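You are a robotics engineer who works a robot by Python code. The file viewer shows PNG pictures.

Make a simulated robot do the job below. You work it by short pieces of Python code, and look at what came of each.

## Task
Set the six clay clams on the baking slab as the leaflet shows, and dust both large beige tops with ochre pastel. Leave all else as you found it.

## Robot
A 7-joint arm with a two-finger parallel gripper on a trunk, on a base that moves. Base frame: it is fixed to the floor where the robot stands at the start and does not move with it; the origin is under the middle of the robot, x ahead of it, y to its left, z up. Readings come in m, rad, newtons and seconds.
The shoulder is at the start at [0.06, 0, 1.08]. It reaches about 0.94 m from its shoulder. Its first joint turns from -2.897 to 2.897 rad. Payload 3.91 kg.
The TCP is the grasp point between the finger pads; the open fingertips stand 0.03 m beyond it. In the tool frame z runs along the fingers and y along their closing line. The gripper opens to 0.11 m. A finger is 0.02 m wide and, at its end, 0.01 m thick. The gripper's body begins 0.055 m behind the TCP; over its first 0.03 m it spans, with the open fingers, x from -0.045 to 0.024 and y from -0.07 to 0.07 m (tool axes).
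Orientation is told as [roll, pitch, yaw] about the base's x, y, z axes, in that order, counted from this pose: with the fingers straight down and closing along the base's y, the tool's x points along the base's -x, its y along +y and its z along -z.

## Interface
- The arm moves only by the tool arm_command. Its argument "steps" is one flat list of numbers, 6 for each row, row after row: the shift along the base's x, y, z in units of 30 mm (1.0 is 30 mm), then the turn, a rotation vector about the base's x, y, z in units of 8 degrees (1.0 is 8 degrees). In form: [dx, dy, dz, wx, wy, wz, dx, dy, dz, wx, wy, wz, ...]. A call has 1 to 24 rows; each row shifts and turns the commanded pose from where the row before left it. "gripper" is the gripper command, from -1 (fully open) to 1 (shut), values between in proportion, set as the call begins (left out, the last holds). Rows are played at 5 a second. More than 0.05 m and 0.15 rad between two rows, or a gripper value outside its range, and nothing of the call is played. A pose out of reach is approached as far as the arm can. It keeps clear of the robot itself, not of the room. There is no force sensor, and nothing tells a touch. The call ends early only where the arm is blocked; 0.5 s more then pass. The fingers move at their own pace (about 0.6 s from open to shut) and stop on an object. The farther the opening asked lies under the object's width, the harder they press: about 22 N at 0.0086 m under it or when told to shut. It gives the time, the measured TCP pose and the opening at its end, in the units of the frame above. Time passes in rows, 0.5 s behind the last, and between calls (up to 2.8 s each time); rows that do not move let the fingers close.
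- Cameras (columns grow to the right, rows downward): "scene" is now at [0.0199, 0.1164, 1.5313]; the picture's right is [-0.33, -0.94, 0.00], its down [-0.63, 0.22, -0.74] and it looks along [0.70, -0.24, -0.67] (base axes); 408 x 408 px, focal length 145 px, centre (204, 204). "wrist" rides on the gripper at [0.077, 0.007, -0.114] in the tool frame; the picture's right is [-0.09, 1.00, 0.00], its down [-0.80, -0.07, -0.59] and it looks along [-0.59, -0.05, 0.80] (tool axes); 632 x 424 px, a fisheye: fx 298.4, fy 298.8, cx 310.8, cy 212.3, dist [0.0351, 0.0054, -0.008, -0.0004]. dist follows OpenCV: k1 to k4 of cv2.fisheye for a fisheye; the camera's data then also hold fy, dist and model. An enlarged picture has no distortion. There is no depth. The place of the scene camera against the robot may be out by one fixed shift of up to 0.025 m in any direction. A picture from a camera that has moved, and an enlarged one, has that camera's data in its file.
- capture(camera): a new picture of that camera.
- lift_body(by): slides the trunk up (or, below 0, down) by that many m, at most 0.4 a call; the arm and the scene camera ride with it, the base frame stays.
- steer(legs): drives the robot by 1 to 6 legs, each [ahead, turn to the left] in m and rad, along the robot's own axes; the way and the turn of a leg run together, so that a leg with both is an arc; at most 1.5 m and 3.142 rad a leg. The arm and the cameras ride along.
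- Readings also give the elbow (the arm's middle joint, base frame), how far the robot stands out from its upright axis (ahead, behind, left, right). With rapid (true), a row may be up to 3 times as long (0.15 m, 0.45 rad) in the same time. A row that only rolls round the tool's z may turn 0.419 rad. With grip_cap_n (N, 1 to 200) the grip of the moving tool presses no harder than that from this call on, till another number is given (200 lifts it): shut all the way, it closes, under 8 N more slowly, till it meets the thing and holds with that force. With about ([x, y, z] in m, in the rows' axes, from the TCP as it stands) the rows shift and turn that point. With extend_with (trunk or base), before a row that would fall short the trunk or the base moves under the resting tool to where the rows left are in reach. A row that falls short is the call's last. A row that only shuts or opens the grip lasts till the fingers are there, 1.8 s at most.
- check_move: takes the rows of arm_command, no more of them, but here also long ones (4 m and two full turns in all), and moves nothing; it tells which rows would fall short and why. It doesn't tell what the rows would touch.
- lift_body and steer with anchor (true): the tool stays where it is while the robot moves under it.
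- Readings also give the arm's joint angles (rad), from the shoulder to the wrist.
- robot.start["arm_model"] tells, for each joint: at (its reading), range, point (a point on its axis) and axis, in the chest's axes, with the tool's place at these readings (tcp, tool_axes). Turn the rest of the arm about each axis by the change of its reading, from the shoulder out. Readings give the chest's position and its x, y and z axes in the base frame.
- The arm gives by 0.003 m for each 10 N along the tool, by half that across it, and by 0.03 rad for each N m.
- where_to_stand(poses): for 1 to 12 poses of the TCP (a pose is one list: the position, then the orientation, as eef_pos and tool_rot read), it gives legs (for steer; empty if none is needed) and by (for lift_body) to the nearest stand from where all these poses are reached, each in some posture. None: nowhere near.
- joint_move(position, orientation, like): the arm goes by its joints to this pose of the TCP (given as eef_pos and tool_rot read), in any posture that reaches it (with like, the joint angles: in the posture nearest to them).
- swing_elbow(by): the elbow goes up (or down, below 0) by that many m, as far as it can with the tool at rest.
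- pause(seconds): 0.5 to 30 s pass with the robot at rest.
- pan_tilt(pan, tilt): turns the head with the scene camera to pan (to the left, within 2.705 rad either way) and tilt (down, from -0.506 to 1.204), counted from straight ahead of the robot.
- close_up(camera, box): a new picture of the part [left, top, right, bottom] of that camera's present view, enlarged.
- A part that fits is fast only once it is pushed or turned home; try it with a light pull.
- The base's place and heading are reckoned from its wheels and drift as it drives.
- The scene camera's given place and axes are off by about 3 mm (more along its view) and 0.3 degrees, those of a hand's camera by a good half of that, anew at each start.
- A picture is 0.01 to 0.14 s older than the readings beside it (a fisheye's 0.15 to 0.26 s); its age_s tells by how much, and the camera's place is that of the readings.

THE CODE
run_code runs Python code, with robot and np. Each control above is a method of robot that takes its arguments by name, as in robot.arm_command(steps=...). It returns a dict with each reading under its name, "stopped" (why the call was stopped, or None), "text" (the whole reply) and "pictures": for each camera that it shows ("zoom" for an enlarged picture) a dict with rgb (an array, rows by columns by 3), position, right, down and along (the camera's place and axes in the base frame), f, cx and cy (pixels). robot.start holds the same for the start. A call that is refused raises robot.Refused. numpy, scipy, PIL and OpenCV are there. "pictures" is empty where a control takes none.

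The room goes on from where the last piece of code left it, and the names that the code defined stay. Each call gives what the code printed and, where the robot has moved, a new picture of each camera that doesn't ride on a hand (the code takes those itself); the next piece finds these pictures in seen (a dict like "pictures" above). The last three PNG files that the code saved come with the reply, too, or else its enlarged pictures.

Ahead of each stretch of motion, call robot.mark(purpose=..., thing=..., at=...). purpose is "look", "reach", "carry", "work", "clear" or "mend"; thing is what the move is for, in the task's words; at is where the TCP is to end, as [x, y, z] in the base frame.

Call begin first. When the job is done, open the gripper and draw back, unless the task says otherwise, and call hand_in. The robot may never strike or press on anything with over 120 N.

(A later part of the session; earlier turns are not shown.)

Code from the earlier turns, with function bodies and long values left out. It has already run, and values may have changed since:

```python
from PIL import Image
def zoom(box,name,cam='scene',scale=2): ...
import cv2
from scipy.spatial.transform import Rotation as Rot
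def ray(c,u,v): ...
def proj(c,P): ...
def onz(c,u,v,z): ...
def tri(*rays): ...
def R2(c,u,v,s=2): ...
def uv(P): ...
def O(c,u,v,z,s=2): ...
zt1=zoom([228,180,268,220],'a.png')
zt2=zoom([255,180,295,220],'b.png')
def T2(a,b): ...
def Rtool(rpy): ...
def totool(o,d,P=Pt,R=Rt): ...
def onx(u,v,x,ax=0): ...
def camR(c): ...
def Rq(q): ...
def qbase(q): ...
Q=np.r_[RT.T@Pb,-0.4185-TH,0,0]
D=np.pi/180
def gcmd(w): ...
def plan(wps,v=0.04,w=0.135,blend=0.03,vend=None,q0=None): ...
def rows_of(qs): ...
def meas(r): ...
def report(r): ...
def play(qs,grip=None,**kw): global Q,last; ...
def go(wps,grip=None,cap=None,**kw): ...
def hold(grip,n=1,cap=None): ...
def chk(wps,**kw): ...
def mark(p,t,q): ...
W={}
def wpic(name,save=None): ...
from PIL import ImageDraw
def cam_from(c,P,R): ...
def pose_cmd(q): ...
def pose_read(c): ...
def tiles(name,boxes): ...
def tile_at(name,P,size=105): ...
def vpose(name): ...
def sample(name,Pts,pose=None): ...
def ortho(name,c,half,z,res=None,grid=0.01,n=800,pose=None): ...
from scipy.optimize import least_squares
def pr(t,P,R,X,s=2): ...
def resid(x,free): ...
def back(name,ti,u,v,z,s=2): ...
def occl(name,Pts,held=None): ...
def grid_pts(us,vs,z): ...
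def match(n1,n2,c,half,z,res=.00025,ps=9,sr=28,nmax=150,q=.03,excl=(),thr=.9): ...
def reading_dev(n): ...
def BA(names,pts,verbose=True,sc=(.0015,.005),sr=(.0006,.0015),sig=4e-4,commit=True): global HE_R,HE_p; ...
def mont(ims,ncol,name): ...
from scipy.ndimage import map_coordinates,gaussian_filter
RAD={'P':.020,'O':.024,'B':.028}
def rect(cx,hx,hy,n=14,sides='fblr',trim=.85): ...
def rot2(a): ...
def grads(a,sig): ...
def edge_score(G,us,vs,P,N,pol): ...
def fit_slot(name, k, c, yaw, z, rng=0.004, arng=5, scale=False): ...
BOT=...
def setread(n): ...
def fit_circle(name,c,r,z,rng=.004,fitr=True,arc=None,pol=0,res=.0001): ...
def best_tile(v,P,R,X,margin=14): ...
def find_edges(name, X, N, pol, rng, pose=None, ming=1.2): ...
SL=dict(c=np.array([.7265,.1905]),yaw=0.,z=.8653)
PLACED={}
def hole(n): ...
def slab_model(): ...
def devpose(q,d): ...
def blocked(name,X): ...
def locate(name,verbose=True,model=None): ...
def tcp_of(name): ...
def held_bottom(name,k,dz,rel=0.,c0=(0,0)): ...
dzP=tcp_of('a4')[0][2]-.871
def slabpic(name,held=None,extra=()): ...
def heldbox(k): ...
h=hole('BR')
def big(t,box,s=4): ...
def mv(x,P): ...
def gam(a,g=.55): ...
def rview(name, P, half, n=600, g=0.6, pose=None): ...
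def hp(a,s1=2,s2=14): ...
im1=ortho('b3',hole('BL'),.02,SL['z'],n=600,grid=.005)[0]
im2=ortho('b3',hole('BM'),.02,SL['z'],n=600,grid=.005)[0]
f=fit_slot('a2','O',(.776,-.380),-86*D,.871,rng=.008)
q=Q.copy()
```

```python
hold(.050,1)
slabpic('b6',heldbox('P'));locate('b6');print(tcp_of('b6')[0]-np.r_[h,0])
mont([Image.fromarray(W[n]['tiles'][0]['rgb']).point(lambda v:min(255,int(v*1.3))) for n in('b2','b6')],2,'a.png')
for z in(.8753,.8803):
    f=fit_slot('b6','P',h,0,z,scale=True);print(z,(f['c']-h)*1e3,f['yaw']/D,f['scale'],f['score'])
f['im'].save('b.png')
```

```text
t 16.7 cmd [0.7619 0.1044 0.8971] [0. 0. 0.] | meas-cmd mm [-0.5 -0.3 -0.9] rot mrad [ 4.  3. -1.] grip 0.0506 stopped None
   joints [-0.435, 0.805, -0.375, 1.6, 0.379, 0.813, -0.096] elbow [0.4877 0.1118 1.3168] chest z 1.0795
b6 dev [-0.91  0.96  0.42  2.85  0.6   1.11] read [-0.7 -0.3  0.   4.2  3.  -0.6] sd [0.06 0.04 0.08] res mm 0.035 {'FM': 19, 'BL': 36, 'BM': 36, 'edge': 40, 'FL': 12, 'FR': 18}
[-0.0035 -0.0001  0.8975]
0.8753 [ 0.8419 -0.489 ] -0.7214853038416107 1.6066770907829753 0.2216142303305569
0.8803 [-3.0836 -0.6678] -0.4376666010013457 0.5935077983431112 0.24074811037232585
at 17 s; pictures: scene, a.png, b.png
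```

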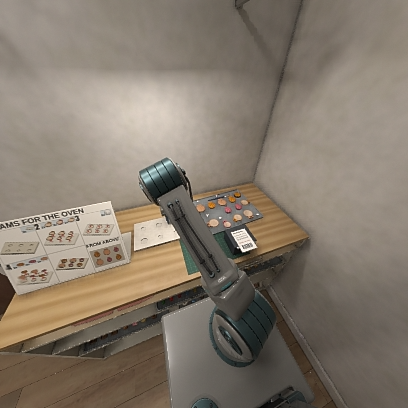

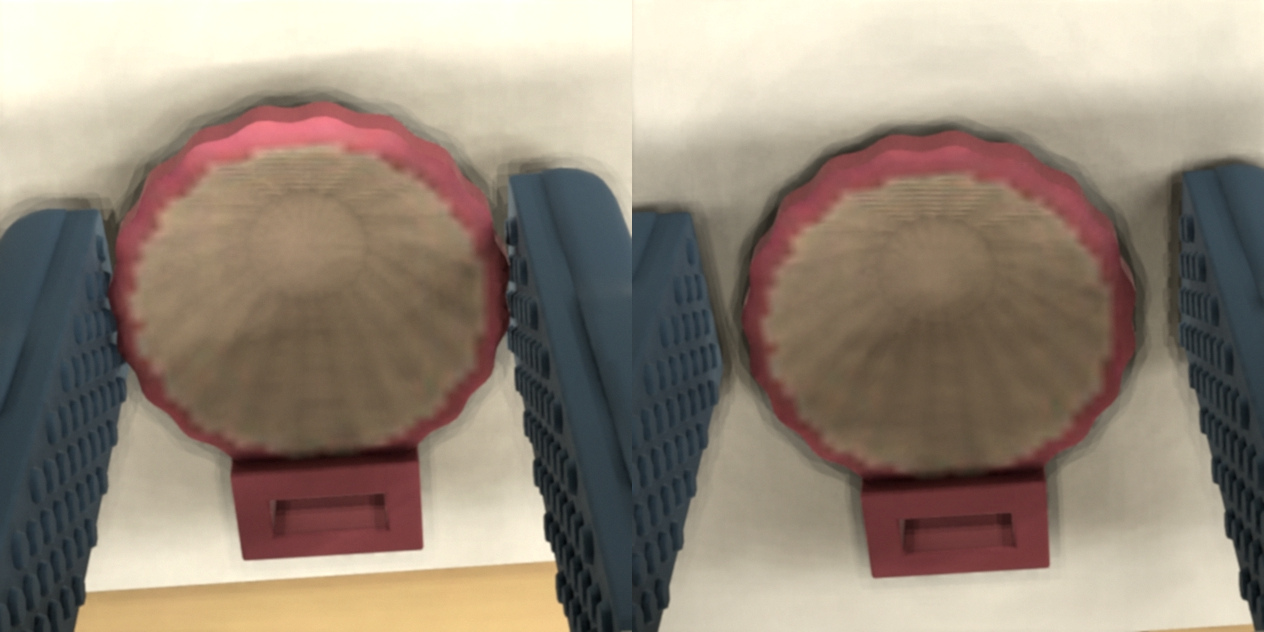

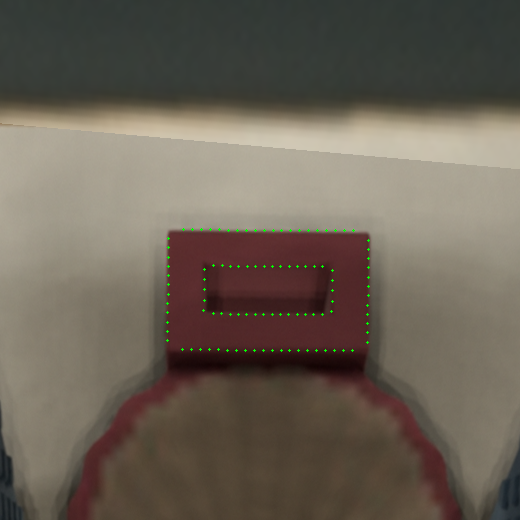

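```python
def fit_hinge(name,k,c,yaw,z,hw=None,sides='blr',slot=True,rngs=(.002,.0008,.0004),show=False):
    # least squares on edges; c: rim centre
    R_=RAD[k];off=R_+.005;hw=hw or HW[k]
    P1,N1=rect(off,.00243,.00645,n=14,trim=.8);P2,N2=rect(off,.00612,hw,n=24,sides=sides,trim=.8)
    if not slot: P1,N1=P1[:0],N1[:0]
    P=np.r_[P1,P2];N=np.r_[N1,N2];pol=np.r_[np.ones(len(P1)),np.zeros(len(P2))];x=np.r_[c[:2],yaw]
    C,R=vpose(name)
    for rng in rngs:
        X=np.c_[x[:2]+P@rot2(x[2]).T,np.full(len(P),z)];NN=np.c_[N@rot2(x[2]).T,np.zeros(len(P))]
        rays,ok,_=find_edges(name,X,NN,pol,rng,ming=.5);dd=rays[ok]@R.T;Y=(C+dd*((z-C[2])/dd[:,2])[:,None])[:,:2]
        f=lambda x:(((Y-x[:2])@rot2(x[2])-P[ok])*N[ok]).sum(1)
        x=least_squares(f,x,loss='cauchy',f_scale=rng/5,x_scale=[1e-3,1e-3,.03]).x
    r=f(x);k2=(np.arange(len(P))>=len(P1))[ok]&(np.abs(N[ok][:,1])>.5)
    w=(np.median(r[k2&(N[ok][:,1]>0)])+np.median(r[k2&(N[ok][:,1]<0)]))/2 if 'l' in sides and 'r' in sides else 0
    out=dict(c=x[:2],yaw=x[2],slot=x[:2]+rot2(x[2])@[off,0],dw=w,res=np.median(np.abs(r)),n=ok.sum())
    if show:
        im,a,us,vs=ortho(name,out['slot'],.02,z,res=.00008,grid=None);im=gam(a,.7);d=ImageDraw.Draw(im)
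        for p in x[:2]+P@rot2(x[2]).T:
            px=(vs[0]-p[1])/.00008;py=(us[0]-p[0])/.00008;d.ellipse([px-1,py-1,px+1,py+1],fill=(0,255,0))
        out['im']=im
    return out
HW={'P':.01026,'O':.0122,'B':.0143}
T=tcp_of('b2')[0];f=fit_hinge('b2','P',T[:2]-[.0007,0],0,T[2]-dzP);print('b2',f)
for z in(.8753,.8765): print(z,fit_hinge('b6','P',h,0,z))
mark('work','pink clam bottom',[h[0],h[1],.895])
q=Q.copy()
go([[q[0]+.0036,q[1]-.0002,q[2],0]])
hold(0,1,cap=14)
q=Q.copy();go([[q[0],q[1],q[2]-.0035,0]],v=.003)
slabpic('b7',heldbox('P'));locate('b7');print(tcp_of('b7')[0]-np.r_[h,0])
f=fit_hinge('b7','P',h,0,.8765,show=True);print(f);f['im'].save('a.png')
```

```text
b2 {'c': array([0.7632, 0.1057]), 'yaw': np.float64(0.0021515977377358788), 'slot': array([0.7882, 0.1058]), 'dw': np.float64(7.823033907787503e-05), 'res': np.float64(8.82145619438765e-05), 'n': np.int64(90)}
0.8753 {'c': array([0.7654, 0.1049]), 'yaw': np.float64(-0.011754248184905277), 'slot': array([0.7904, 0.1046]), 'dw': np.float64(0.00019387623615649404), 'res': np.float64(6.934698798667996e-05), 'n': np.int64(90)}
0.8765 {'c': array([0.7644, 0.1048]), 'yaw': np.float64(-0.006535754431583049), 'slot': array([0.7894, 0.1046]), 'dw': np.float64(0.00016020326118891103), 'res': np.float64(0.00010742714518896523), 'n': np.int64(90)}
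t 17.3 cmd [0.7655 0.1042 0.8971] [0. 0. 0.] | meas-cmd mm [-1.6 -0.9 -0.3] rot mrad [ 4.  3. -1.] grip 0.0506 stopped None
   joints [-0.429, 0.812, -0.375, 1.585, 0.379, 0.822, -0.096] elbow [0.486  0.1106 1.317 ] chest z 1.0795
t 18.3 cmd [0.7655 0.1042 0.8971] [0. 0. 0.] | meas-cmd mm [-1.6 -0.6 -0.4] rot mrad [ 2. -4. -2.] grip 0.0414 stopped None
   joints [-0.433, 0.808, -0.377, 1.592, 0.377, 0.81, -0.093] elbow [0.4856 0.1157 1.3156] chest z 1.0795
t 19.0 cmd [0.7655 0.1042 0.8936] [0. 0. 0.] | meas-cmd mm [-1.6 -0.6  3.1] rot mrad [ 2. -6. -2.] grip 0.0414 stopped None
   joints [-0.433, 0.81, -0.377, 1.59, 0.377, 0.808, -0.093] elbow [0.4839 0.1141 1.3161] chest z 1.0808
b7 dev [-0.96  0.7   3.81 -0.13 -6.75  1.15] read [-1.3 -1.1  3.5  0.4 -4.9 -1.2] sd [0.06 0.04 0.08] res mm 0.031 {'FM': 16, 'BL': 36, 'BM': 36, 'edge': 41, 'FL': 10, 'FR': 16}
[ 0.     -0.0006  0.8974]
{'c': array([0.7647, 0.1048]), 'yaw': np.float64(-0.008385666128031667), 'slot': array([0.7897, 0.1046]), 'dw': np.float64(0.00016447635783379405), 'res': np.float64(0.00013771634568278878), 'n': np.int64(90), 'im': <PIL.Image.Image image mode=RGB size=500x500 at 0x7FA78DEC7BB0>}
at 19 s; pictures: scene, a.png
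```

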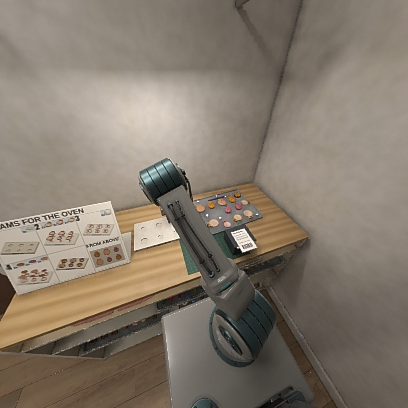

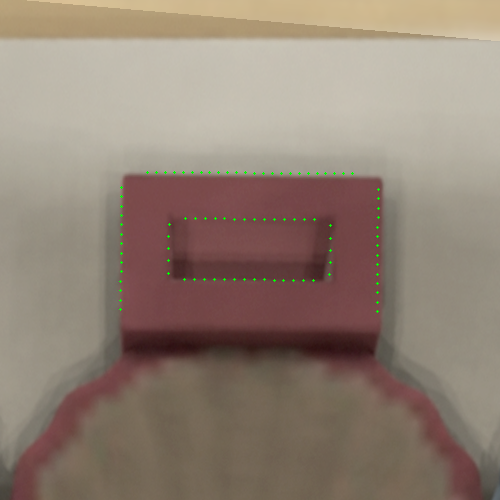

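```python
q=Q.copy();go([[q[0],q[1],.8996,0]],v=.004)
slabpic('b8',heldbox('P'));locate('b8');print(tcp_of('b8')[0]-np.r_[h,0])
f=fit_hinge('b8','P',h+[.001,0],0,.8765,show=True);print(f)
mont([Image.fromarray(W[n]['tiles'][0]['rgb']).point(lambda v:min(255,int(v*1.3))) for n in('b7','b8')],2,'a.png')
```

```text
t 19.9 cmd [0.7655 0.1042 0.8996] [0. 0. 0.] | meas-cmd mm [-0.4 -1.4 -0.6] rot mrad [ 2. -4. -2.] grip 0.0414 stopped None
   joints [-0.433, 0.806, -0.377, 1.59, 0.375, 0.813, -0.091] elbow [0.4826 0.1132 1.3187] chest z 1.0806
b8 dev [-0.82  0.86 -1.56 -0.14 -5.29  1.03] read [-1.1 -1.  -0.2  0.6 -3.3 -1.4] sd [0.06 0.04 0.08] res mm 0.034 {'FM': 16, 'BL': 36, 'BM': 36, 'edge': 42, 'FL': 10, 'FR': 16}
[ 0.0002 -0.0004  0.898 ]
{'c': array([0.7652, 0.1049]), 'yaw': np.float64(-0.005119996297196533), 'slot': array([0.7902, 0.1048]), 'dw': np.float64(0.00018342394439630838), 'res': np.float64(9.721963878877964e-05), 'n': np.int64(88), 'im': <PIL.Image.Image image mode=RGB size=500x500 at 0x7FA78DD128F0>}
at 20 s; pictures: scene, a.png
```

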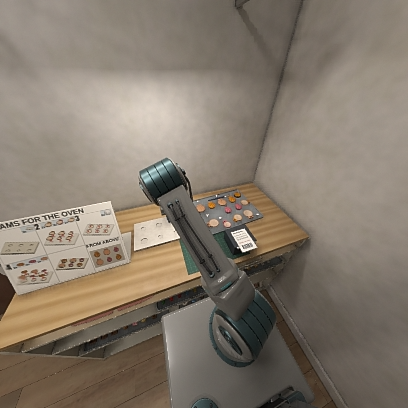

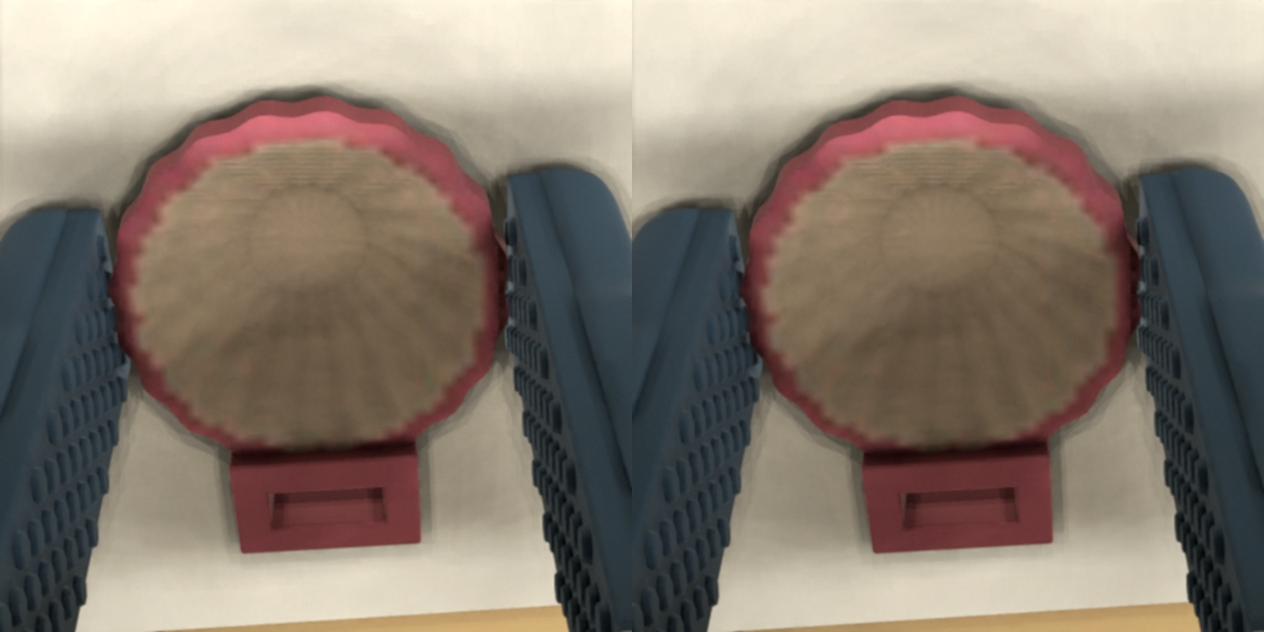

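```python
q=Q.copy();go([[q[0],q[1],.9016,0]],v=.004)
slabpic('b9',heldbox('P'));locate('b9');print(tcp_of('b9')[0]-np.r_[h,0])
f=fit_hinge('b9','P',h+[.002,0],0,.8765,show=True);print(f)
mont([Image.fromarray(W[n]['tiles'][0]['rgb']).point(lambda v:min(255,int(v*1.3))) for n in('b8','b9')],2,'a.png')
```

```text
t 20.5 cmd [0.7655 0.1042 0.9016] [0. 0. 0.] | meas-cmd mm [-0.5 -1.8  0.3] rot mrad [ 2. -4. -2.] grip 0.0414 stopped None
   joints [-0.435, 0.801, -0.379, 1.59, 0.372, 0.819, -0.089] elbow [0.4841 0.1142 1.3183] chest z 1.0807
b9 dev [-0.73  1.   -0.29  0.09 -6.02  1.09] read [-0.9 -1.1  0.8  1.4 -3.9 -0.4] sd [0.06 0.04 0.08] res mm 0.032 {'FM': 16, 'BL': 36, 'BM': 36, 'edge': 44, 'FL': 12, 'FR': 16}
[ 0.0003 -0.0003  0.9013]
{'c': array([0.7678, 0.1053]), 'yaw': np.float64(-0.012202272893907178), 'slot': array([0.7928, 0.105 ]), 'dw': np.float64(9.756680717252315e-05), 'res': np.float64(2.650046249080655e-05), 'n': np.int64(76), 'im': <PIL.Image.Image image mode=RGB size=500x500 at 0x7FA78DD40B90>}
at 21 s; pictures: scene, a.png
```

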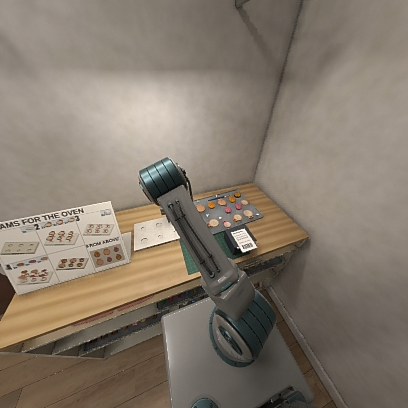

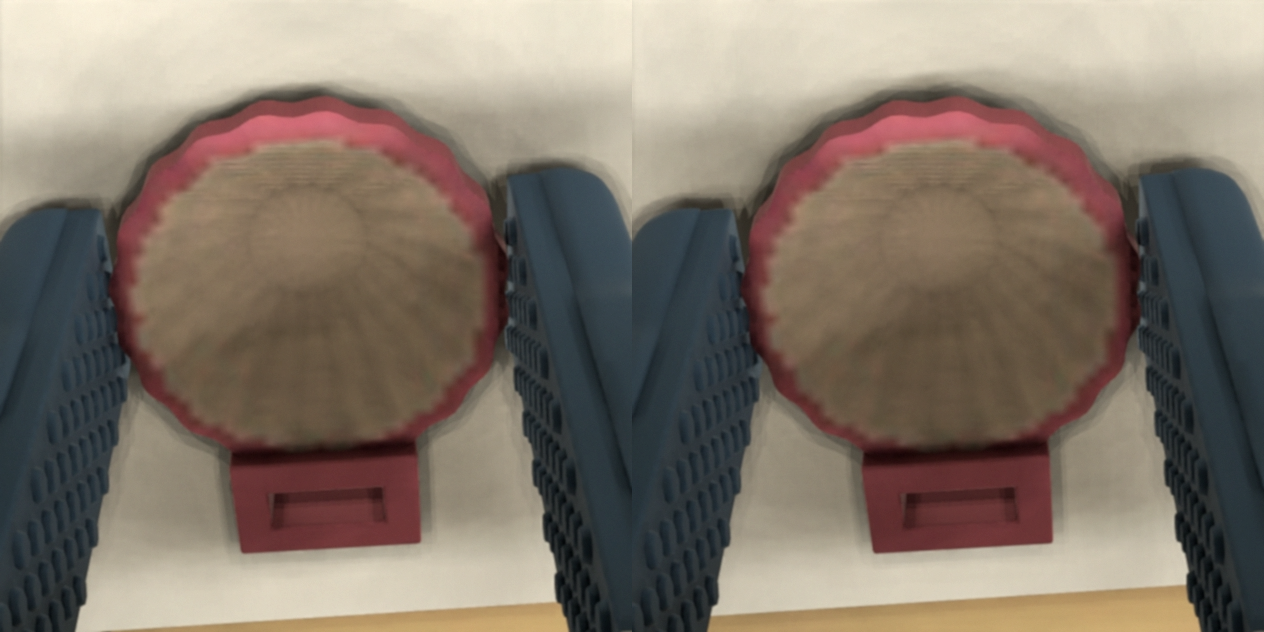

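```python
q=Q.copy()
go([[q[0],q[1],.9045,0]],v=.006)
go([[q[0],q[1]+.0002,.8936,0]],v=.004)
slabpic('b10',heldbox('P'));locate('b10');print(tcp_of('b10')[0]-np.r_[h,0])
f=fit_hinge('b10','P',h,0,.8765);print(f)
mont([Image.fromarray(W[n]['tiles'][0]['rgb']).point(lambda v:min(255,int(v*1.3))) for n in('b7','b10')],2,'a.png')
```

```text
t 21.1 cmd [0.7655 0.1042 0.9045] [0. 0. 0.] | meas-cmd mm [ 0.2 -1.2 -1.4] rot mrad [ 2. -4. -2.] grip 0.0414 stopped None
   joints [-0.435, 0.798, -0.38, 1.588, 0.372, 0.824, -0.087] elbow [0.4838 0.1161 1.3206] chest z 1.0809
t 22.3 cmd [0.7655 0.1044 0.8936] [0. 0. 0.] | meas-cmd mm [-0.3 -1.7  2.6] rot mrad [ 2. -6. -2.] grip 0.0414 stopped None
   joints [-0.431, 0.81, -0.374, 1.588, 0.375, 0.81, -0.091] elbow [0.4844 0.1154 1.313 ] chest z 1.0804
b10 dev [-0.77  0.54  3.76 -0.31 -6.    1.15] read [-0.5 -1.4  3.   0.3 -4.8 -1.1] sd [0.06 0.04 0.08] res mm 0.034 {'FM': 16, 'BL': 36, 'BM': 36, 'edge': 41, 'FL': 8, 'FR': 15}
[ 0.0002 -0.0006  0.8974]
{'c': array([0.7648, 0.1049]), 'yaw': np.float64(-0.010925749408631674), 'slot': array([0.7898, 0.1046]), 'dw': np.float64(0.00015972609508791433), 'res': np.float64(0.0001401826349194937), 'n': np.int64(90)}
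at 22 s; pictures: scene, a.png
```

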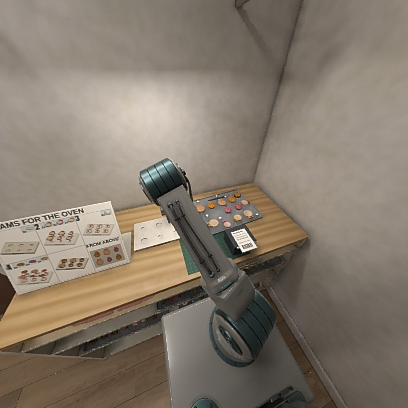

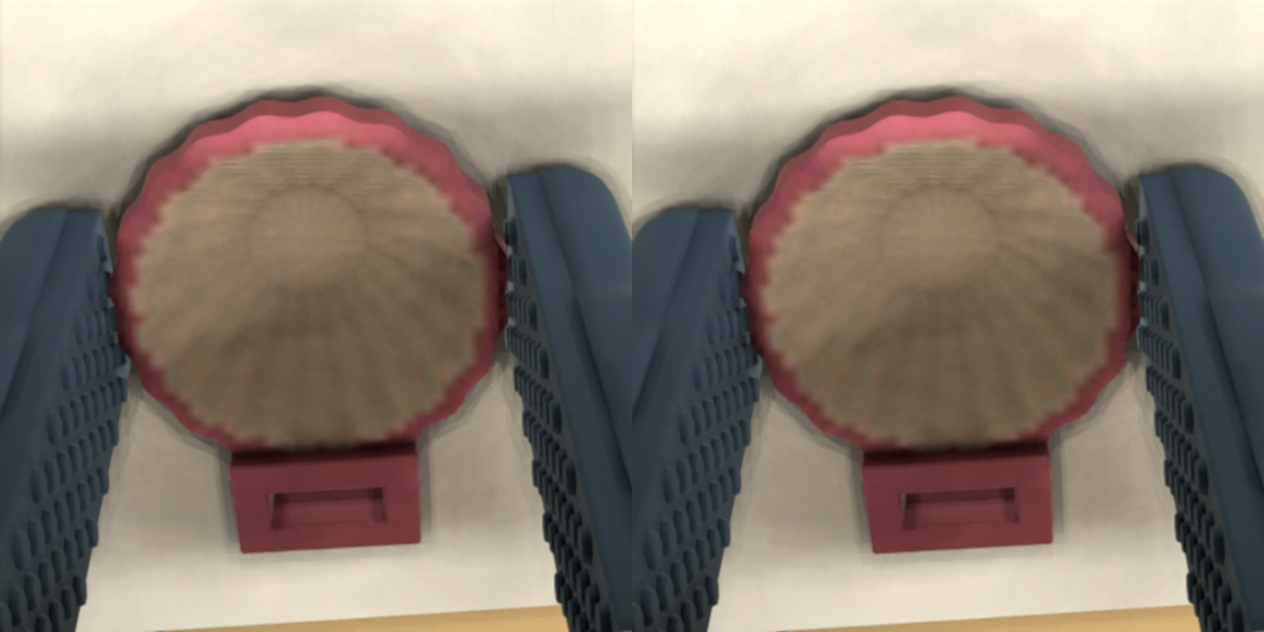

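```python
q=Q.copy();go([[q[0],q[1],.8992,0]],v=.004)
slabpic('b11',heldbox('P'));locate('b11');print(tcp_of('b11')[0]-np.r_[h,0])
f=fit_hinge('b11','P',h,0,.8765);print(f)
```

```text
t 23.3 cmd [0.7655 0.1044 0.8992] [0. 0. 0.] | meas-cmd mm [ 0.1 -1.4 -0.3] rot mrad [ 2. -4. -2.] grip 0.0414 stopped None
   joints [-0.431, 0.805, -0.375, 1.59, 0.372, 0.813, -0.089] elbow [0.484  0.1138 1.3175] chest z 1.0802
b11 dev [-0.7   0.56 -1.1  -0.16 -5.95  1.06] read [-0.2 -1.  -0.   1.2 -4.3 -1.3] sd [0.06 0.04 0.08] res mm 0.032 {'FM': 16, 'BL': 36, 'BM': 36, 'edge': 42, 'FL': 10, 'FR': 15}
[ 0.0003 -0.0005  0.8981]
{'c': array([0.7654, 0.105 ]), 'yaw': np.float64(-0.013337259889445762), 'slot': array([0.7904, 0.1047]), 'dw': np.float64(0.00018563513090919708), 'res': np.float64(0.00011021907580485539), 'n': np.int64(90)}
at 23 s; pictures: scene, 232_zoom.png, 233_zoom.png, 234_zoom.png
```

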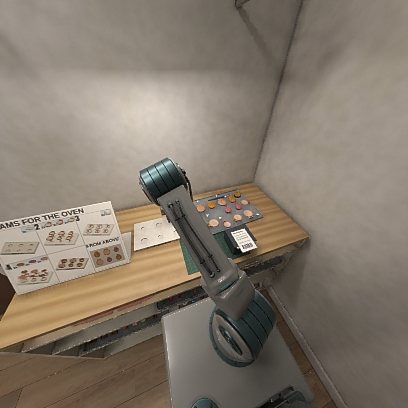

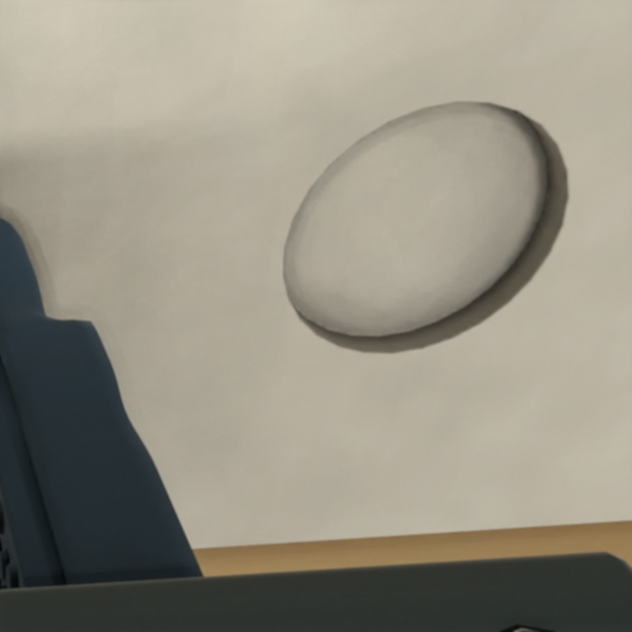

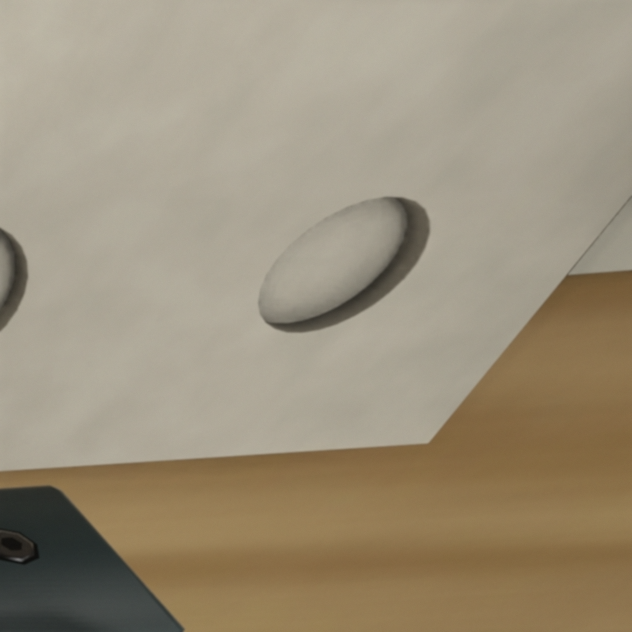

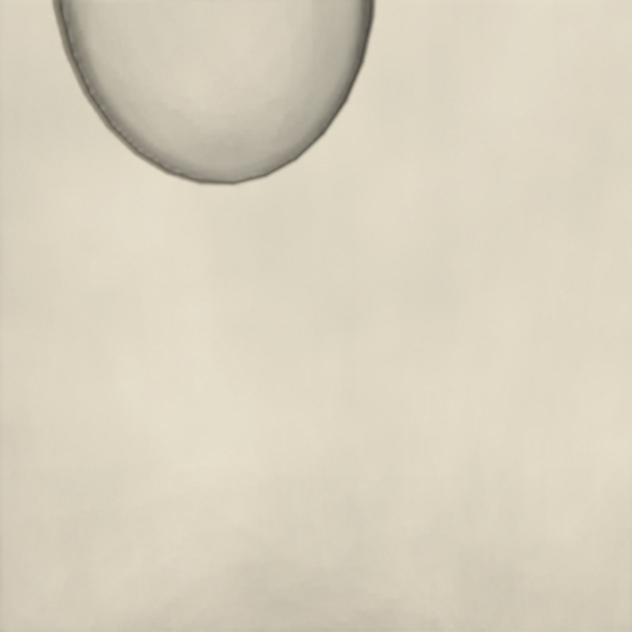

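```python
mark('clear','pink clam bottom',[h[0],h[1],.95])
hold(.052,1)
slabpic('b12',heldbox('P'));locate('b12');print(tcp_of('b12')[0]-np.r_[h,0])
f=fit_hinge('b12','P',h,0,.8765,show=True);print(f);f['im'].save('a.png')
```

```text
t 23.8 cmd [0.7655 0.1044 0.8992] [0. 0. 0.] | meas-cmd mm [ 0.2 -1.2 -0.3] rot mrad [-0. -4. -2.] grip 0.0523 stopped None
   joints [-0.431, 0.806, -0.375, 1.588, 0.372, 0.813, -0.089] elbow [0.4864 0.1148 1.3165] chest z 1.0791
b12 dev [-0.49  0.68  0.09 -0.09 -5.81  0.99] read [ 0.  -0.8 -0.1  0.1 -4.3 -1.3] sd [0.06 0.04 0.08] res mm 0.037 {'FM': 16, 'BL': 36, 'BM': 36, 'edge': 42, 'FL': 10, 'FR': 15}
[ 0.0005 -0.0004  0.8993]
{'c': array([0.7649, 0.1051]), 'yaw': np.float64(-0.01290126536148068), 'slot': array([0.7899, 0.1047]), 'dw': np.float64(0.00016274488978312287), 'res': np.float64(0.00011740205232123324), 'n': np.int64(85), 'im': <PIL.Image.Image image mode=RGB size=500x500 at 0x7FA78DD10EB0>}
at 24 s; pictures: scene, a.png
```

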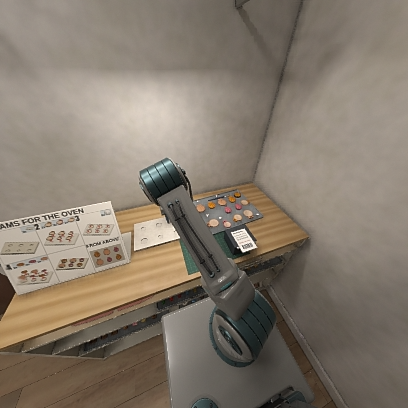

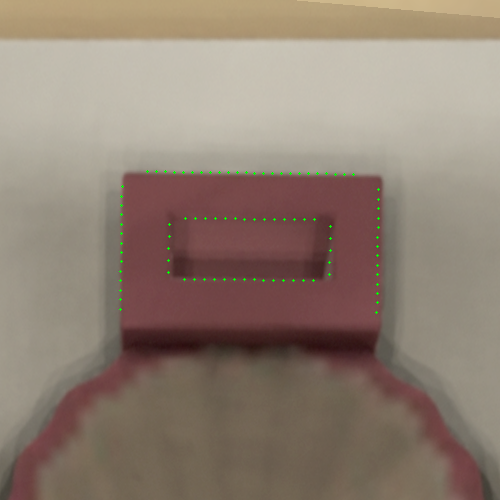

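```python
def find_edges(name,X,N,pol,rng,pose=None,ming=1.2,sm=.00008):
    v=W[name];P,R=pose or vpose(name);bi=best_tile(v,P,R,X)
    step=.00004;m=int((rng+.0005)/step);s=np.arange(-m,m+1)*step;ins=np.abs(s)<=rng
    rays=np.zeros((len(X),3));ok=np.zeros(len(X),bool);offs=np.zeros(len(X))
    for i in set(bi)-{-1}:
        k=np.where(bi==i)[0];t=v['tiles'][i];c=cam_from(t,P,R)
        if 'f32' not in t: t['f32']=t['rgb'].astype(np.float32)
        Tn=np.cross(N[k],[0,0,1.]);prof=0
        for w_ in(-.0003,-.00015,0,.00015,.0003):
            G=X[k,None]+s[None,:,None]*N[k,None]+w_*Tn[:,None];p=(proj(c,G)-.5).astype(np.float32)
            prof=prof+cv2.remap(t['f32'],p[...,0],p[...,1],cv2.INTER_CUBIC,borderMode=cv2.BORDER_REPLICATE)/5
        g=gaussian_filter(prof,(0,sm/step,0),order=(0,1,0),mode='nearest')/step*1e-4
        e=np.where(pol[k,None]==0,np.linalg.norm(g,axis=2)/1.7,pol[k,None]*g.mean(2))
        j=np.where(ins,e,-1e9).argmax(1);r_=np.arange(len(k));a,b,cc=e[r_,j-1],e[r_,j],e[r_,j+1]
        good=(b>ming)&(b>=a)&(b>=cc);o=s[j]+step*np.clip(.5*(a-cc)/np.minimum(a-2*b+cc,-1e-9),-1,1)
        d=(X[k]+o[:,None]*N[k]-P)@R;rays[k]=d/np.linalg.norm(d,axis=1)[:,None];ok[k]=good;offs[k]=o
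    for t in v['tiles']: t.pop('f32',None)
    return rays,ok,offs
def rect_dims(name,c,yaw,z,off,hx,hy,pol=0,rng=.0007):
    P,N=rect(off,hx,hy,n=30,trim=.75)
    X=np.c_[c+P@rot2(yaw).T,np.full(len(P),z)];NN=np.c_[N@rot2(yaw).T,np.zeros(len(P))]
    _,ok,o=find_edges(name,X,NN,np.full(len(P),pol),rng,ming=.4)
    g=lambda n:np.median(o[ok&(N@n>.5)]) if (ok&(N@n>.5)).any() else np.nan
    return np.array([off+hx+g((1,0)),off-hx-g((-1,0)),hy+g((0,1)),-hy-g((0,-1))])*1e3
for n in('b1','b2','b7','b9','b10','b11','b12'): locate(n,False)
T7=tcp_of('b7')[0][2]
for n,z in[('a1',.871),('a2',.871),('a3',.871),('a4',.871),('b1',None),('b2',None),('b7',.8765),('b9',.8765+tcp_of('b9')[0][2]-T7),('b10',.8765),('b12',.8765)]:
    T=tcp_of(n)[0];c=BOT['P1'][0] if n[0]=='a' else T[:2];y=-7*D if n[0]=='a' else 0;z=z or T[2]-dzP
    f=fit_hinge(n,'P',c,y,z);a=rect_dims(n,f['c'],f['yaw'],z,.025,.0061,.0103);b=rect_dims(n,f['c'],f['yaw'],z,.025,.0024,.0064,1)
    print(n,'c',f['c'],'hinge',a.round(2),'hw',((a[2]-a[3])/2).round(3),'slot',b.round(2))
for n in('P2','O1','B1','B2'):
    k=n[0];f=fit_hinge('a1',k,BOT[n][0],BOT[n][1]*D,.871);a=rect_dims('a1',f['c'],f['yaw'],.871,RAD[k]+.005,.0061,HW[k]);b=rect_dims('a1',f['c'],f['yaw'],.871,RAD[k]+.005,.0024,.0064,1)
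    print(n,f['c'],a.round(2),((a[2]-a[3])/2).round(3),b.round(2))
```

```text
a1 c [ 0.7469 -0.1544] hinge [ 30.94  18.54  10.4  -10.36] hw 10.376 slot [27.51 22.63  6.48 -6.47]
a2 c [ 0.7468 -0.1544] hinge [ 30.99  18.56  10.41 -10.41] hw 10.41 slot [27.57 22.6   6.42 -6.5 ]
a3 c [ 0.7467 -0.1546] hinge [ 30.97  18.66  10.52 -10.35] hw 10.434 slot [27.66 22.62  6.49 -6.39]
a4 c [ 0.7455 -0.1548] hinge [ 30.88  18.63  10.44 -10.32] hw 10.38 slot [27.55 22.58  6.43 -6.38]
b1 c [0.766  0.1056] hinge [ 30.87  18.63  10.41 -10.29] hw 10.349 slot [27.45 22.63  6.4  -6.1 ]
b2 c [0.7632 0.1057] hinge [ 30.86  18.57  10.37 -10.31] hw 10.338 slot [27.47 22.61  6.34 -6.07]
b7 c [0.7647 0.1048] hinge [ 30.95  18.53  10.29 -10.56] hw 10.426 slot [27.48 22.6   6.23 -6.34]
b9 c [0.7649 0.1051] hinge [ 30.94  18.52  10.29 -10.56] hw 10.422 slot [27.47 22.61  6.26 -6.32]
b10 c [0.7648 0.1049] hinge [ 30.97  18.53  10.28 -10.56] hw 10.42 slot [27.49 22.61  6.23 -6.32]
b12 c [0.7649 0.1051] hinge [ 31.09  18.66  10.29 -10.56] hw 10.427 slot [27.62 22.75  6.34 -6.32]
P2 [ 0.6389 -0.1854] [ 30.92  18.66  10.37 -10.56] 10.467 [27.51 22.58  6.38 -6.53]
O1 [ 0.6687 -0.2697] [ 35.04  22.59  12.45 -12.43] 12.441 [31.47 26.63  6.45 -6.45]
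B1 [ 0.6758 -0.1166] [ 38.95  26.62  14.37 -14.32] 14.344 [35.53 30.58  6.42 -6.47]
B2 [ 0.6783 -0.345 ] [ 39.07  26.75  14.29 -14.77] 14.531 [35.47 30.66  6.33   nan]
at 24 s; pictures: none, as the robot has not moved
```

```python
PLACED['BR']=dict(c=np.array([.7645,.1048]),yaw=-.6*D,z=.8768,skip=True)
HW.update(P=.0104,O=.0124,B=.0144)
c=np.array([.6389,-.1854]);y=13.3*D
mark('reach','second pink clam bottom',[c[0],c[1],.8915])
go([[Q[0],Q[1],.955,0],[c[0]+.0007,c[1],.955,y],[c[0]+.0007,c[1],.8915,y]],blend=.035)
def pickpic(name):
    wpic(name);setread(name);tiles(name,[[245,110,375,245]])
def inhand(name,k,dz,rel=0.,c0=(0,0),sides='blr',show=True):
    # pose of a bottom in the tool's level frame, depth from the hinge's width
    T,Rt_=tcp_of(name);y=W[name]['Q'][3];C=vpose(name)[0];z=T[2]-dz
    f=fit_slot(name,k,T[:2]+rot2(y)@np.array(c0),y+rel,z,rng=.003);cc,yy=f['c'],f['yaw']
    for it in range(3):
        f=fit_hinge(name,k,cc,yy,z,sides=sides,rngs=(.001,.0005),show=show and it==2);cc,yy=f['c'],f['yaw']
        a=rect_dims(name,cc,yy,z,RAD[k]+.005,.0062,HW[k]);hw=(a[2]-a[3])/2e3
        s=f['slot']+rot2(yy)@[0,(a[2]+a[3])/2e3]
        if it<2:
            z2=C[2]-(C[2]-z)*HW[k]/hw;s=C[:2]+(s-C[:2])*(C[2]-z2)/(C[2]-z);z=z2
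        cc=s-rot2(yy)@[RAD[k]+.005,0]
    f.update(c=cc,z=z,dz=T[2]-z,rel=rot2(-y)@(cc-T[:2]),dyaw=yy-y)
    print(name,'c',cc,'z %.4f dz %.4f'%(z,T[2]-z),'rel mm',(f['rel']*1e3).round(2),'yaw %.2f rel %.2f'%(yy/D,(yy-y)/D),'edges',a.round(2));return f
pickpic('c1');f=inhand('c1','P',.0212)
mont([Image.fromarray(W['c1']['tiles'][0]['rgb']),f['im']],2,'a.png')
```

```text
t 26.6 cmd [ 0.6396 -0.1854  0.8915] [13.3  0.   0. ] | meas-cmd mm [ 0.5 -1.2 -1.8] rot mrad [ 1.7 -2.7  1.9] grip 0.0523 stopped None
   joints [0.145, 0.641, -0.34, 1.958, 0.365, 0.6, -0.956] elbow [ 0.4614 -0.0444  1.3621] chest z 1.0794
c1 c [ 0.6368 -0.1862] z 0.8691 dz 0.0215 rel mm [-3.06  0.63] yaw 13.21 rel -0.09 edges [ 30.93  18.59  10.4  -10.4 ]
at 27 s; pictures: scene, a.png
```

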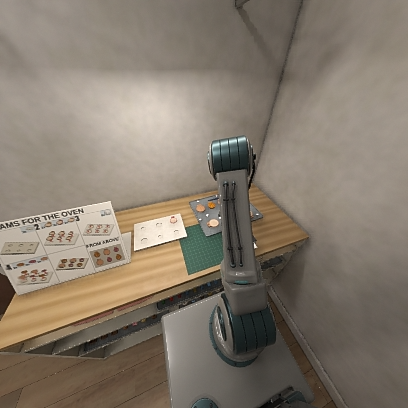

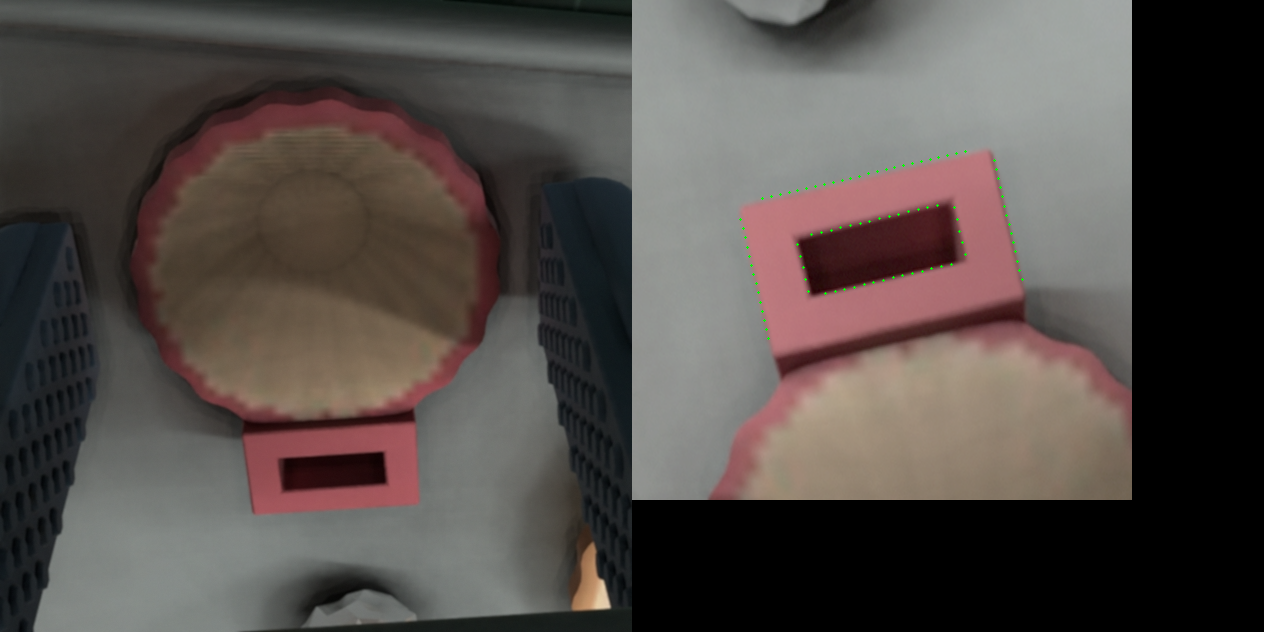

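```python
hold(0,1,cap=16)
pickpic('c2');f=inhand('c2','P',.0215,c0=(-.003,0));dz=f['dz'];rel=f['rel'];dy=f['dyaw']
h=hole('FM');DEV=np.array([-.0008,.0009]);t=h-rel-DEV
mark('carry','second pink clam bottom',[t[0],t[1],.898])
go([[Q[0],Q[1],.95,Q[3]],[t[0],t[1],.95,-dy],[t[0],t[1],.8818+dz+.003,-dy]],blend=.03)
def check(name,k,hn,**kw):
    global f
    slabpic(name,heldbox(k) if abs(Q[3])<1 else heldbox2(k));locate(name);f=inhand(name,k,dz,rel=dy,c0=rel,**kw)
    f['err']=f['c']-hole(hn);print('   err mm',(f['err']*1e3).round(2),'foot above slab mm %.1f'%((f['z']-.8818)*1e3))
    mont([gam(W[name]['tiles'][0]['rgb'],.8),f['im']],2,'a.png');return f
check('c3','P','FM');
```

```text
t 27.9 cmd [ 0.6396 -0.1854  0.8915] [13.3  0.   0. ] | meas-cmd mm [ 0.8 -0.9 -1.3] rot mrad [ 0.7 -2.9  1.9] grip 0.0408 stopped None
   joints [0.145, 0.639, -0.34, 1.957, 0.365, 0.602, -0.955] elbow [ 0.4604 -0.0488  1.3629] chest z 1.0793
c2 c [ 0.6369 -0.1868] z 0.8730 dz 0.0181 rel mm [-3.38 -0.12] yaw 13.44 rel 0.14 edges [ 30.95  18.69  10.4  -10.4 ]
t 31.0 cmd [0.6837 0.1897 0.9029] [-0.1  0.   0. ] | meas-cmd mm [-0.9 -2.1  1.3] rot mrad [-2.   1.  -3.6] grip 0.0408 stopped None
   joints [-0.656, 0.693, -0.38, 1.808, 0.368, 0.712, 0.08] elbow [0.4305 0.1564 1.3488] chest z 1.0805
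c3 dev [-0.92 -0.21  1.24 -2.35 -0.25  1.24] read [-0.5 -2.2  1.5 -2.4  1.5 -2.1] sd [0.05 0.08 0.03] res mm 0.037 {'edge': 98, 'FR': 36, 'FL': 36}
c3 c [0.6798 0.1893] z 0.8853 dz 0.0188 rel mm [-2.94 -0.21] yaw -0.06 rel 0.08 edges [ 30.95  18.61  10.4  -10.4 ]
   err mm [ 0.32 -1.2 ] foot above slab mm 3.5
at 31 s; pictures: scene, a.png
```

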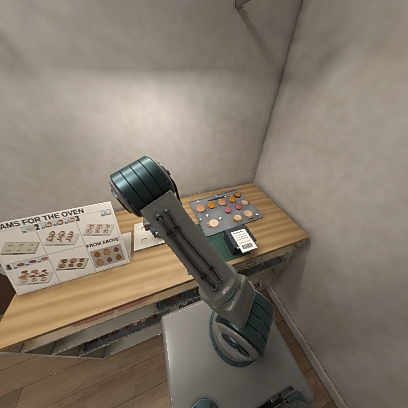

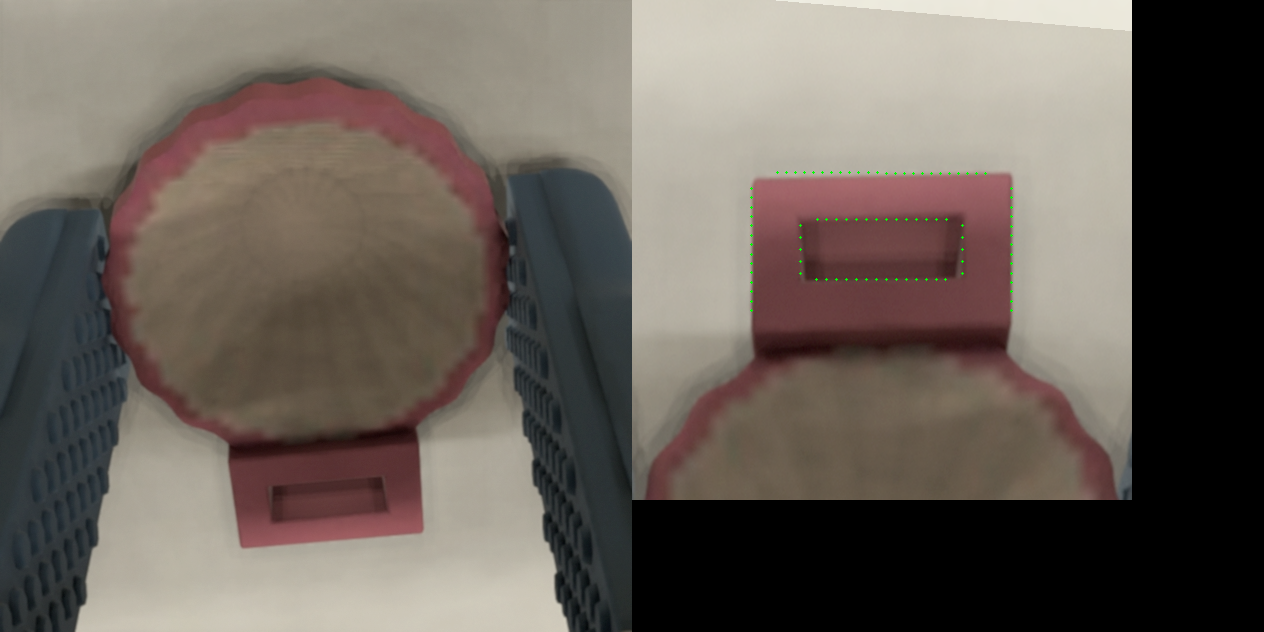

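```python
def chroma(a,k,sig):
    a=gaussian_filter(a.astype(np.float32),(sig,sig,0));s=a.sum(2)+20
    return (a[...,0]-a[...,1])/s if k=='P' else (a[...,0]-a[...,2])/s
def samp(im,p): return map_coordinates(im,[p[:,1]-.5,p[:,0]-.5],order=1,mode='nearest')
def Rz3(a): return Rot.from_euler('z',a).as_matrix()
def make_tpl(name,k,f):
    R_=RAD[k];th,r=np.meshgrid(np.linspace(25,335,260)*D,np.linspace(R_-.0052,R_-.0012,17))
    th,r=th.ravel(),r.ravel();M_=np.c_[r*np.cos(th),r*np.sin(th),-.003-(R_-r)*.45]
    o=np.r_[f['c'],f['z']];Ro=Rz3(f['yaw']);t=W[name]['tiles'][0];p=proj(cam_from(t,*vpose(name)),o+M_@Ro.T)
    vals={s:samp(chroma(t['rgb'],k,s),p) for s in(6,3,1.5)}
    P,N=rect(R_+.005,.006,HW[k],n=24,sides='blr',trim=.75);H=np.c_[P,0*P[:,0]];HN=np.c_[N,0*P[:,0]]
    _,ok,of=find_edges(name,o+H@Ro.T,HN@Ro.T,np.zeros(len(H)),.0006,ming=.4)
    for n in((1,0),(0,1),(0,-1)):
        m=N@n>.5;H[m]+=HN[m]*np.median(of[m&ok])
    T,Rt_=tcp_of(name)
    return dict(k=k,M=M_,vals=vals,H=H,HN=HN,o=Rt_.T@(o-T),R=Rt_.T@Ro)
def track(name,tp,verbose=True):
    k=tp['k'];t=W[name]['tiles'][0];T,Rt_=tcp_of(name);C,Rc=vpose(name);cam=cam_from(t,C,Rc)
    o0=T+Rt_@tp['o'];R0_=Rt_@tp['R'];piv=np.array([0,0,-.005])
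    def pose(x):
        Ro=R0_@Rot.from_rotvec(x[3:6]).as_matrix();return o0+R0_@(piv+x[:3])-Ro@piv,Ro
    x=np.r_[tp.get('x',np.zeros(6)),1,0];HP=None
    for sg,rng in((6,None),(3,.0012),(1.5,.0006),(1.5,.0004)):
        im=chroma(t['rgb'],k,sg);v0=tp['vals'][sg];sd=v0.std()
        if rng:
            o,Ro=pose(x);rays,ok,_=find_edges(name,o+tp['H']@Ro.T,tp['HN']@Ro.T,np.zeros(len(tp['H'])),rng,ming=.4);rays=rays[ok]@Rc.T
        def fn(x):
            o,Ro=pose(x);r=(samp(im,proj(cam,o+tp['M']@Ro.T))*x[6]+x[7]-v0)/sd*2
            out=[r,x[:3]/.003,x[3:6]/.15]
            if rng:
                oc=(C-o)@Ro;d=rays@Ro;Y=oc+d*(-oc[2]/d[:,2])[:,None];out.append(((Y-tp['H'][ok])*tp['HN'][ok]).sum(1)/.00008)
            return np.concatenate(out)
        s=least_squares(fn,x,x_scale=[1e-3]*3+[.03]*3+[.1,.01],loss='soft_l1',diff_step=None);x=s.x
    tp['x']=x[:6].copy();o,Ro=pose(x);foot=o+Ro@[0,0,-.0160];e=Rot.from_matrix(Ro).as_euler('ZYX')/D
    im=gam(t['rgb'],.8);d=ImageDraw.Draw(im);th=np.linspace(0,2*np.pi,70)
    for p in proj(cam,o+np.r_[tp['H'],np.c_[(RAD[k]+.0004)*np.cos(th),(RAD[k]+.0004)*np.sin(th),0*th-.003]]@Ro.T): d.ellipse([p[0]-1,p[1]-1,p[0]+1,p[1]+1],fill=(0,255,0))
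    if verbose: print(name,'foot',foot,'yaw %.2f pitch(+hinge down) %.2f roll %.2f'%tuple(e),'shift mm',(x[:3]*1e3).round(2),'rms %.2f'%np.sqrt(np.mean(s.fun[:len(v0)]**2)))
    return dict(o=o,R=Ro,foot=foot,e=e,im=im,foot_t=Rt_.T@(foot-T),R_t=Rt_.T@Ro)
f1=inhand('c1','P',.0212);tp=make_tpl('c1','P',f1)
g2=track('c2',tp);g3=track('c3',tp);print((g3['foot'][:2]-hole('FM'))*1e3)
fa=inhand('a3','P',.024);tpa=make_tpl('a3','P',fa)
for n in('a4','b2','b3','b4','b5','b6','b7','b10','b12'):
    if n=='b6': tpa['x']=np.array([.0035,0,.003,0,0,0])
    if n=='a4': tpa['x']=np.array([0,0,.0035,0,0,0])
    g=track(n,tpa);print('     ',((g['foot']-np.r_[hole('BR'),SL['z']])*1e3).round(2))
mont([g2['im'],g3['im']],2,'a.png')
```

```text
c1 c [ 0.6368 -0.1862] z 0.8691 dz 0.0215 rel mm [-3.06  0.63] yaw 13.21 rel -0.09 edges [ 30.93  18.59  10.4  -10.4 ]
c2 foot [ 0.6374 -0.1874  0.8566] yaw 13.29 pitch(+hinge down) 0.05 roll -2.51 shift mm [ 0.04 -0.9   3.07] rms 0.18
c3 foot [0.6792 0.1889 0.8703] yaw -0.30 pitch(+hinge down) 0.95 roll -2.06 shift mm [-0.26 -0.78  3.71] rms 0.22
[-0.2867 -1.5832]
a3 c [ 0.7465 -0.1542] z 0.8714 dz 0.0237 rel mm [ 1.14 -0.46] yaw -7.10 rel -0.10 edges [ 30.93  18.63  10.41 -10.39]
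a4 foot [ 0.7457 -0.1547  0.8547] yaw -7.05 pitch(+hinge down) -0.02 roll -0.22 shift mm [-1.6   0.16  4.53] rms 0.26
      [ -18.77 -260.23  -10.6 ]
b2 foot [0.7634 0.1058 0.8725] yaw -0.06 pitch(+hinge down) 0.13 roll 0.21 shift mm [-1.54  0.2   4.53] rms 0.10
      [-1.08  0.34  7.22]
b3 foot [0.7658 0.1051 0.8642] yaw -0.42 pitch(+hinge down) -9.21 roll -0.30 shift mm [-1.9   0.27  4.7 ] rms 0.12
      [ 1.28 -0.4  -1.12]
b4 foot [0.766  0.1053 0.8635] yaw -0.73 pitch(+hinge down) -15.53 roll -0.70 shift mm [-2.3   0.23  5.01] rms 0.15
      [ 1.5  -0.17 -1.83]
b5 foot [0.7649 0.105  0.8635] yaw -0.75 pitch(+hinge down) -15.35 roll -0.59 shift mm [-2.31  0.24  5.05] rms 0.15
      [ 0.44 -0.52 -1.77]
b6 foot [0.7639 0.1047 0.8612] yaw -0.46 pitch(+hinge down) 0.20 roll 0.05 shift mm [ 1.9  -0.35  3.42] rms 0.10
      [-0.56 -0.78 -4.07]
b7 foot [0.7641 0.1047 0.8612] yaw -0.49 pitch(+hinge down) 0.09 roll 0.03 shift mm [-1.7   0.21  3.53] rms 0.10
      [-0.41 -0.76 -4.06]
b10 foot [0.7643 0.1048 0.8612] yaw -0.53 pitch(+hinge down) 0.06 roll -0.03 shift mm [-1.71  0.21  3.57] rms 0.10
      [-0.24 -0.74 -4.08]
b12 foot [0.7645 0.1049 0.8612] yaw -0.52 pitch(+hinge down) 0.03 roll 0.02 shift mm [-1.75  0.14  1.58] rms 0.10
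      [ 0.01 -0.63 -4.12]
at 31 s; pictures: a.png
```

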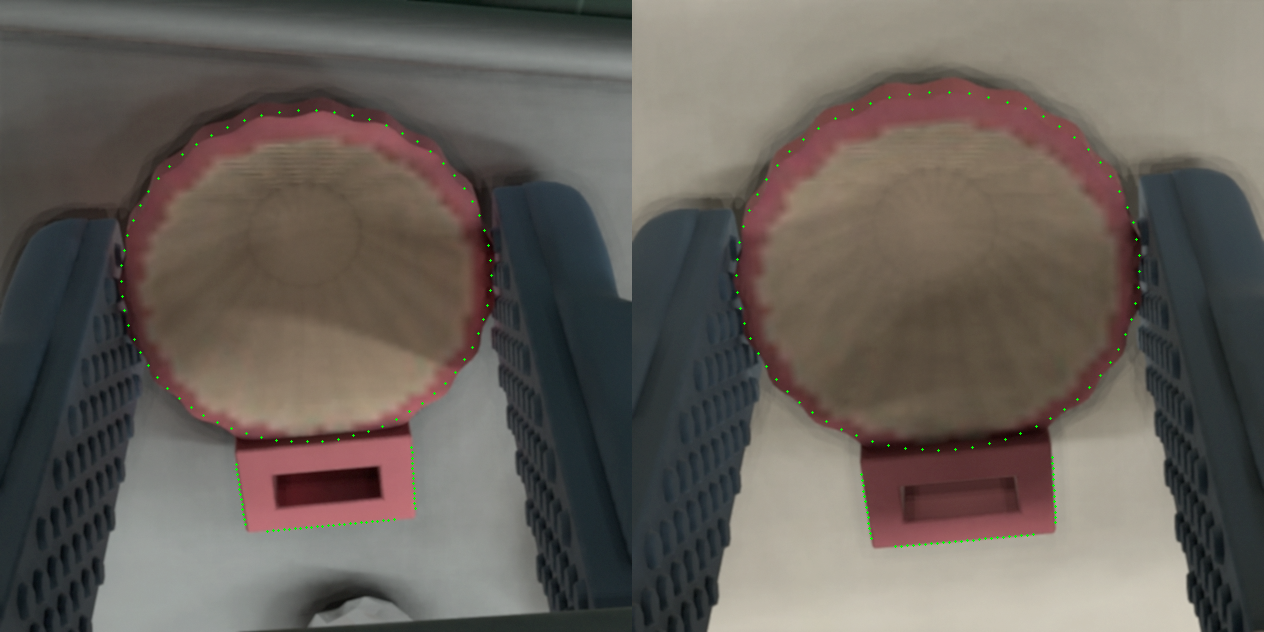

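```python
slabpic('c4',heldbox('P'));locate('c3');locate('c4');g=track('c4',tp);print((g['foot']-np.r_[hole('FM'),SL['z']])*1e3)
print([t['age_s'] for t in W['c4']['tiles']],W['c4']['position'],W['c3']['position'])
ortho('c4',(.70,.19),(.08,.15),SL['z'],n=1200,grid=.02)[0].save('a.png')
```

```text
c3 dev [-0.92 -0.21  1.24 -2.35 -0.24  1.24] read [-0.5 -2.2  1.5 -2.4  1.5 -2.1] sd [0.05 0.08 0.03] res mm 0.036 {'edge': 98, 'FR': 36, 'FL': 36}
c4 dev [-0.92 -0.21  1.23 -2.4  -0.22  1.17] read [-0.5 -2.2  1.5 -2.4  1.5 -2.1] sd [0.05 0.08 0.03] res mm 0.040 {'edge': 98, 'FR': 36, 'FL': 36}
c4 foot [0.6792 0.1889 0.8703] yaw -0.31 pitch(+hinge down) 0.98 roll -2.06 shift mm [-0.27 -0.77  3.73] rms 0.21
[-0.2973 -1.5739  4.9905]
[0.189, 0.189, 0.189, 0.189, 0.189, 0.189, 0.189, 0.189, 0.189, 0.189] [ 0.6334 -0.0715  1.0189] [ 0.6334 -0.0715  1.0189]
at 31 s; pictures: a.png
```

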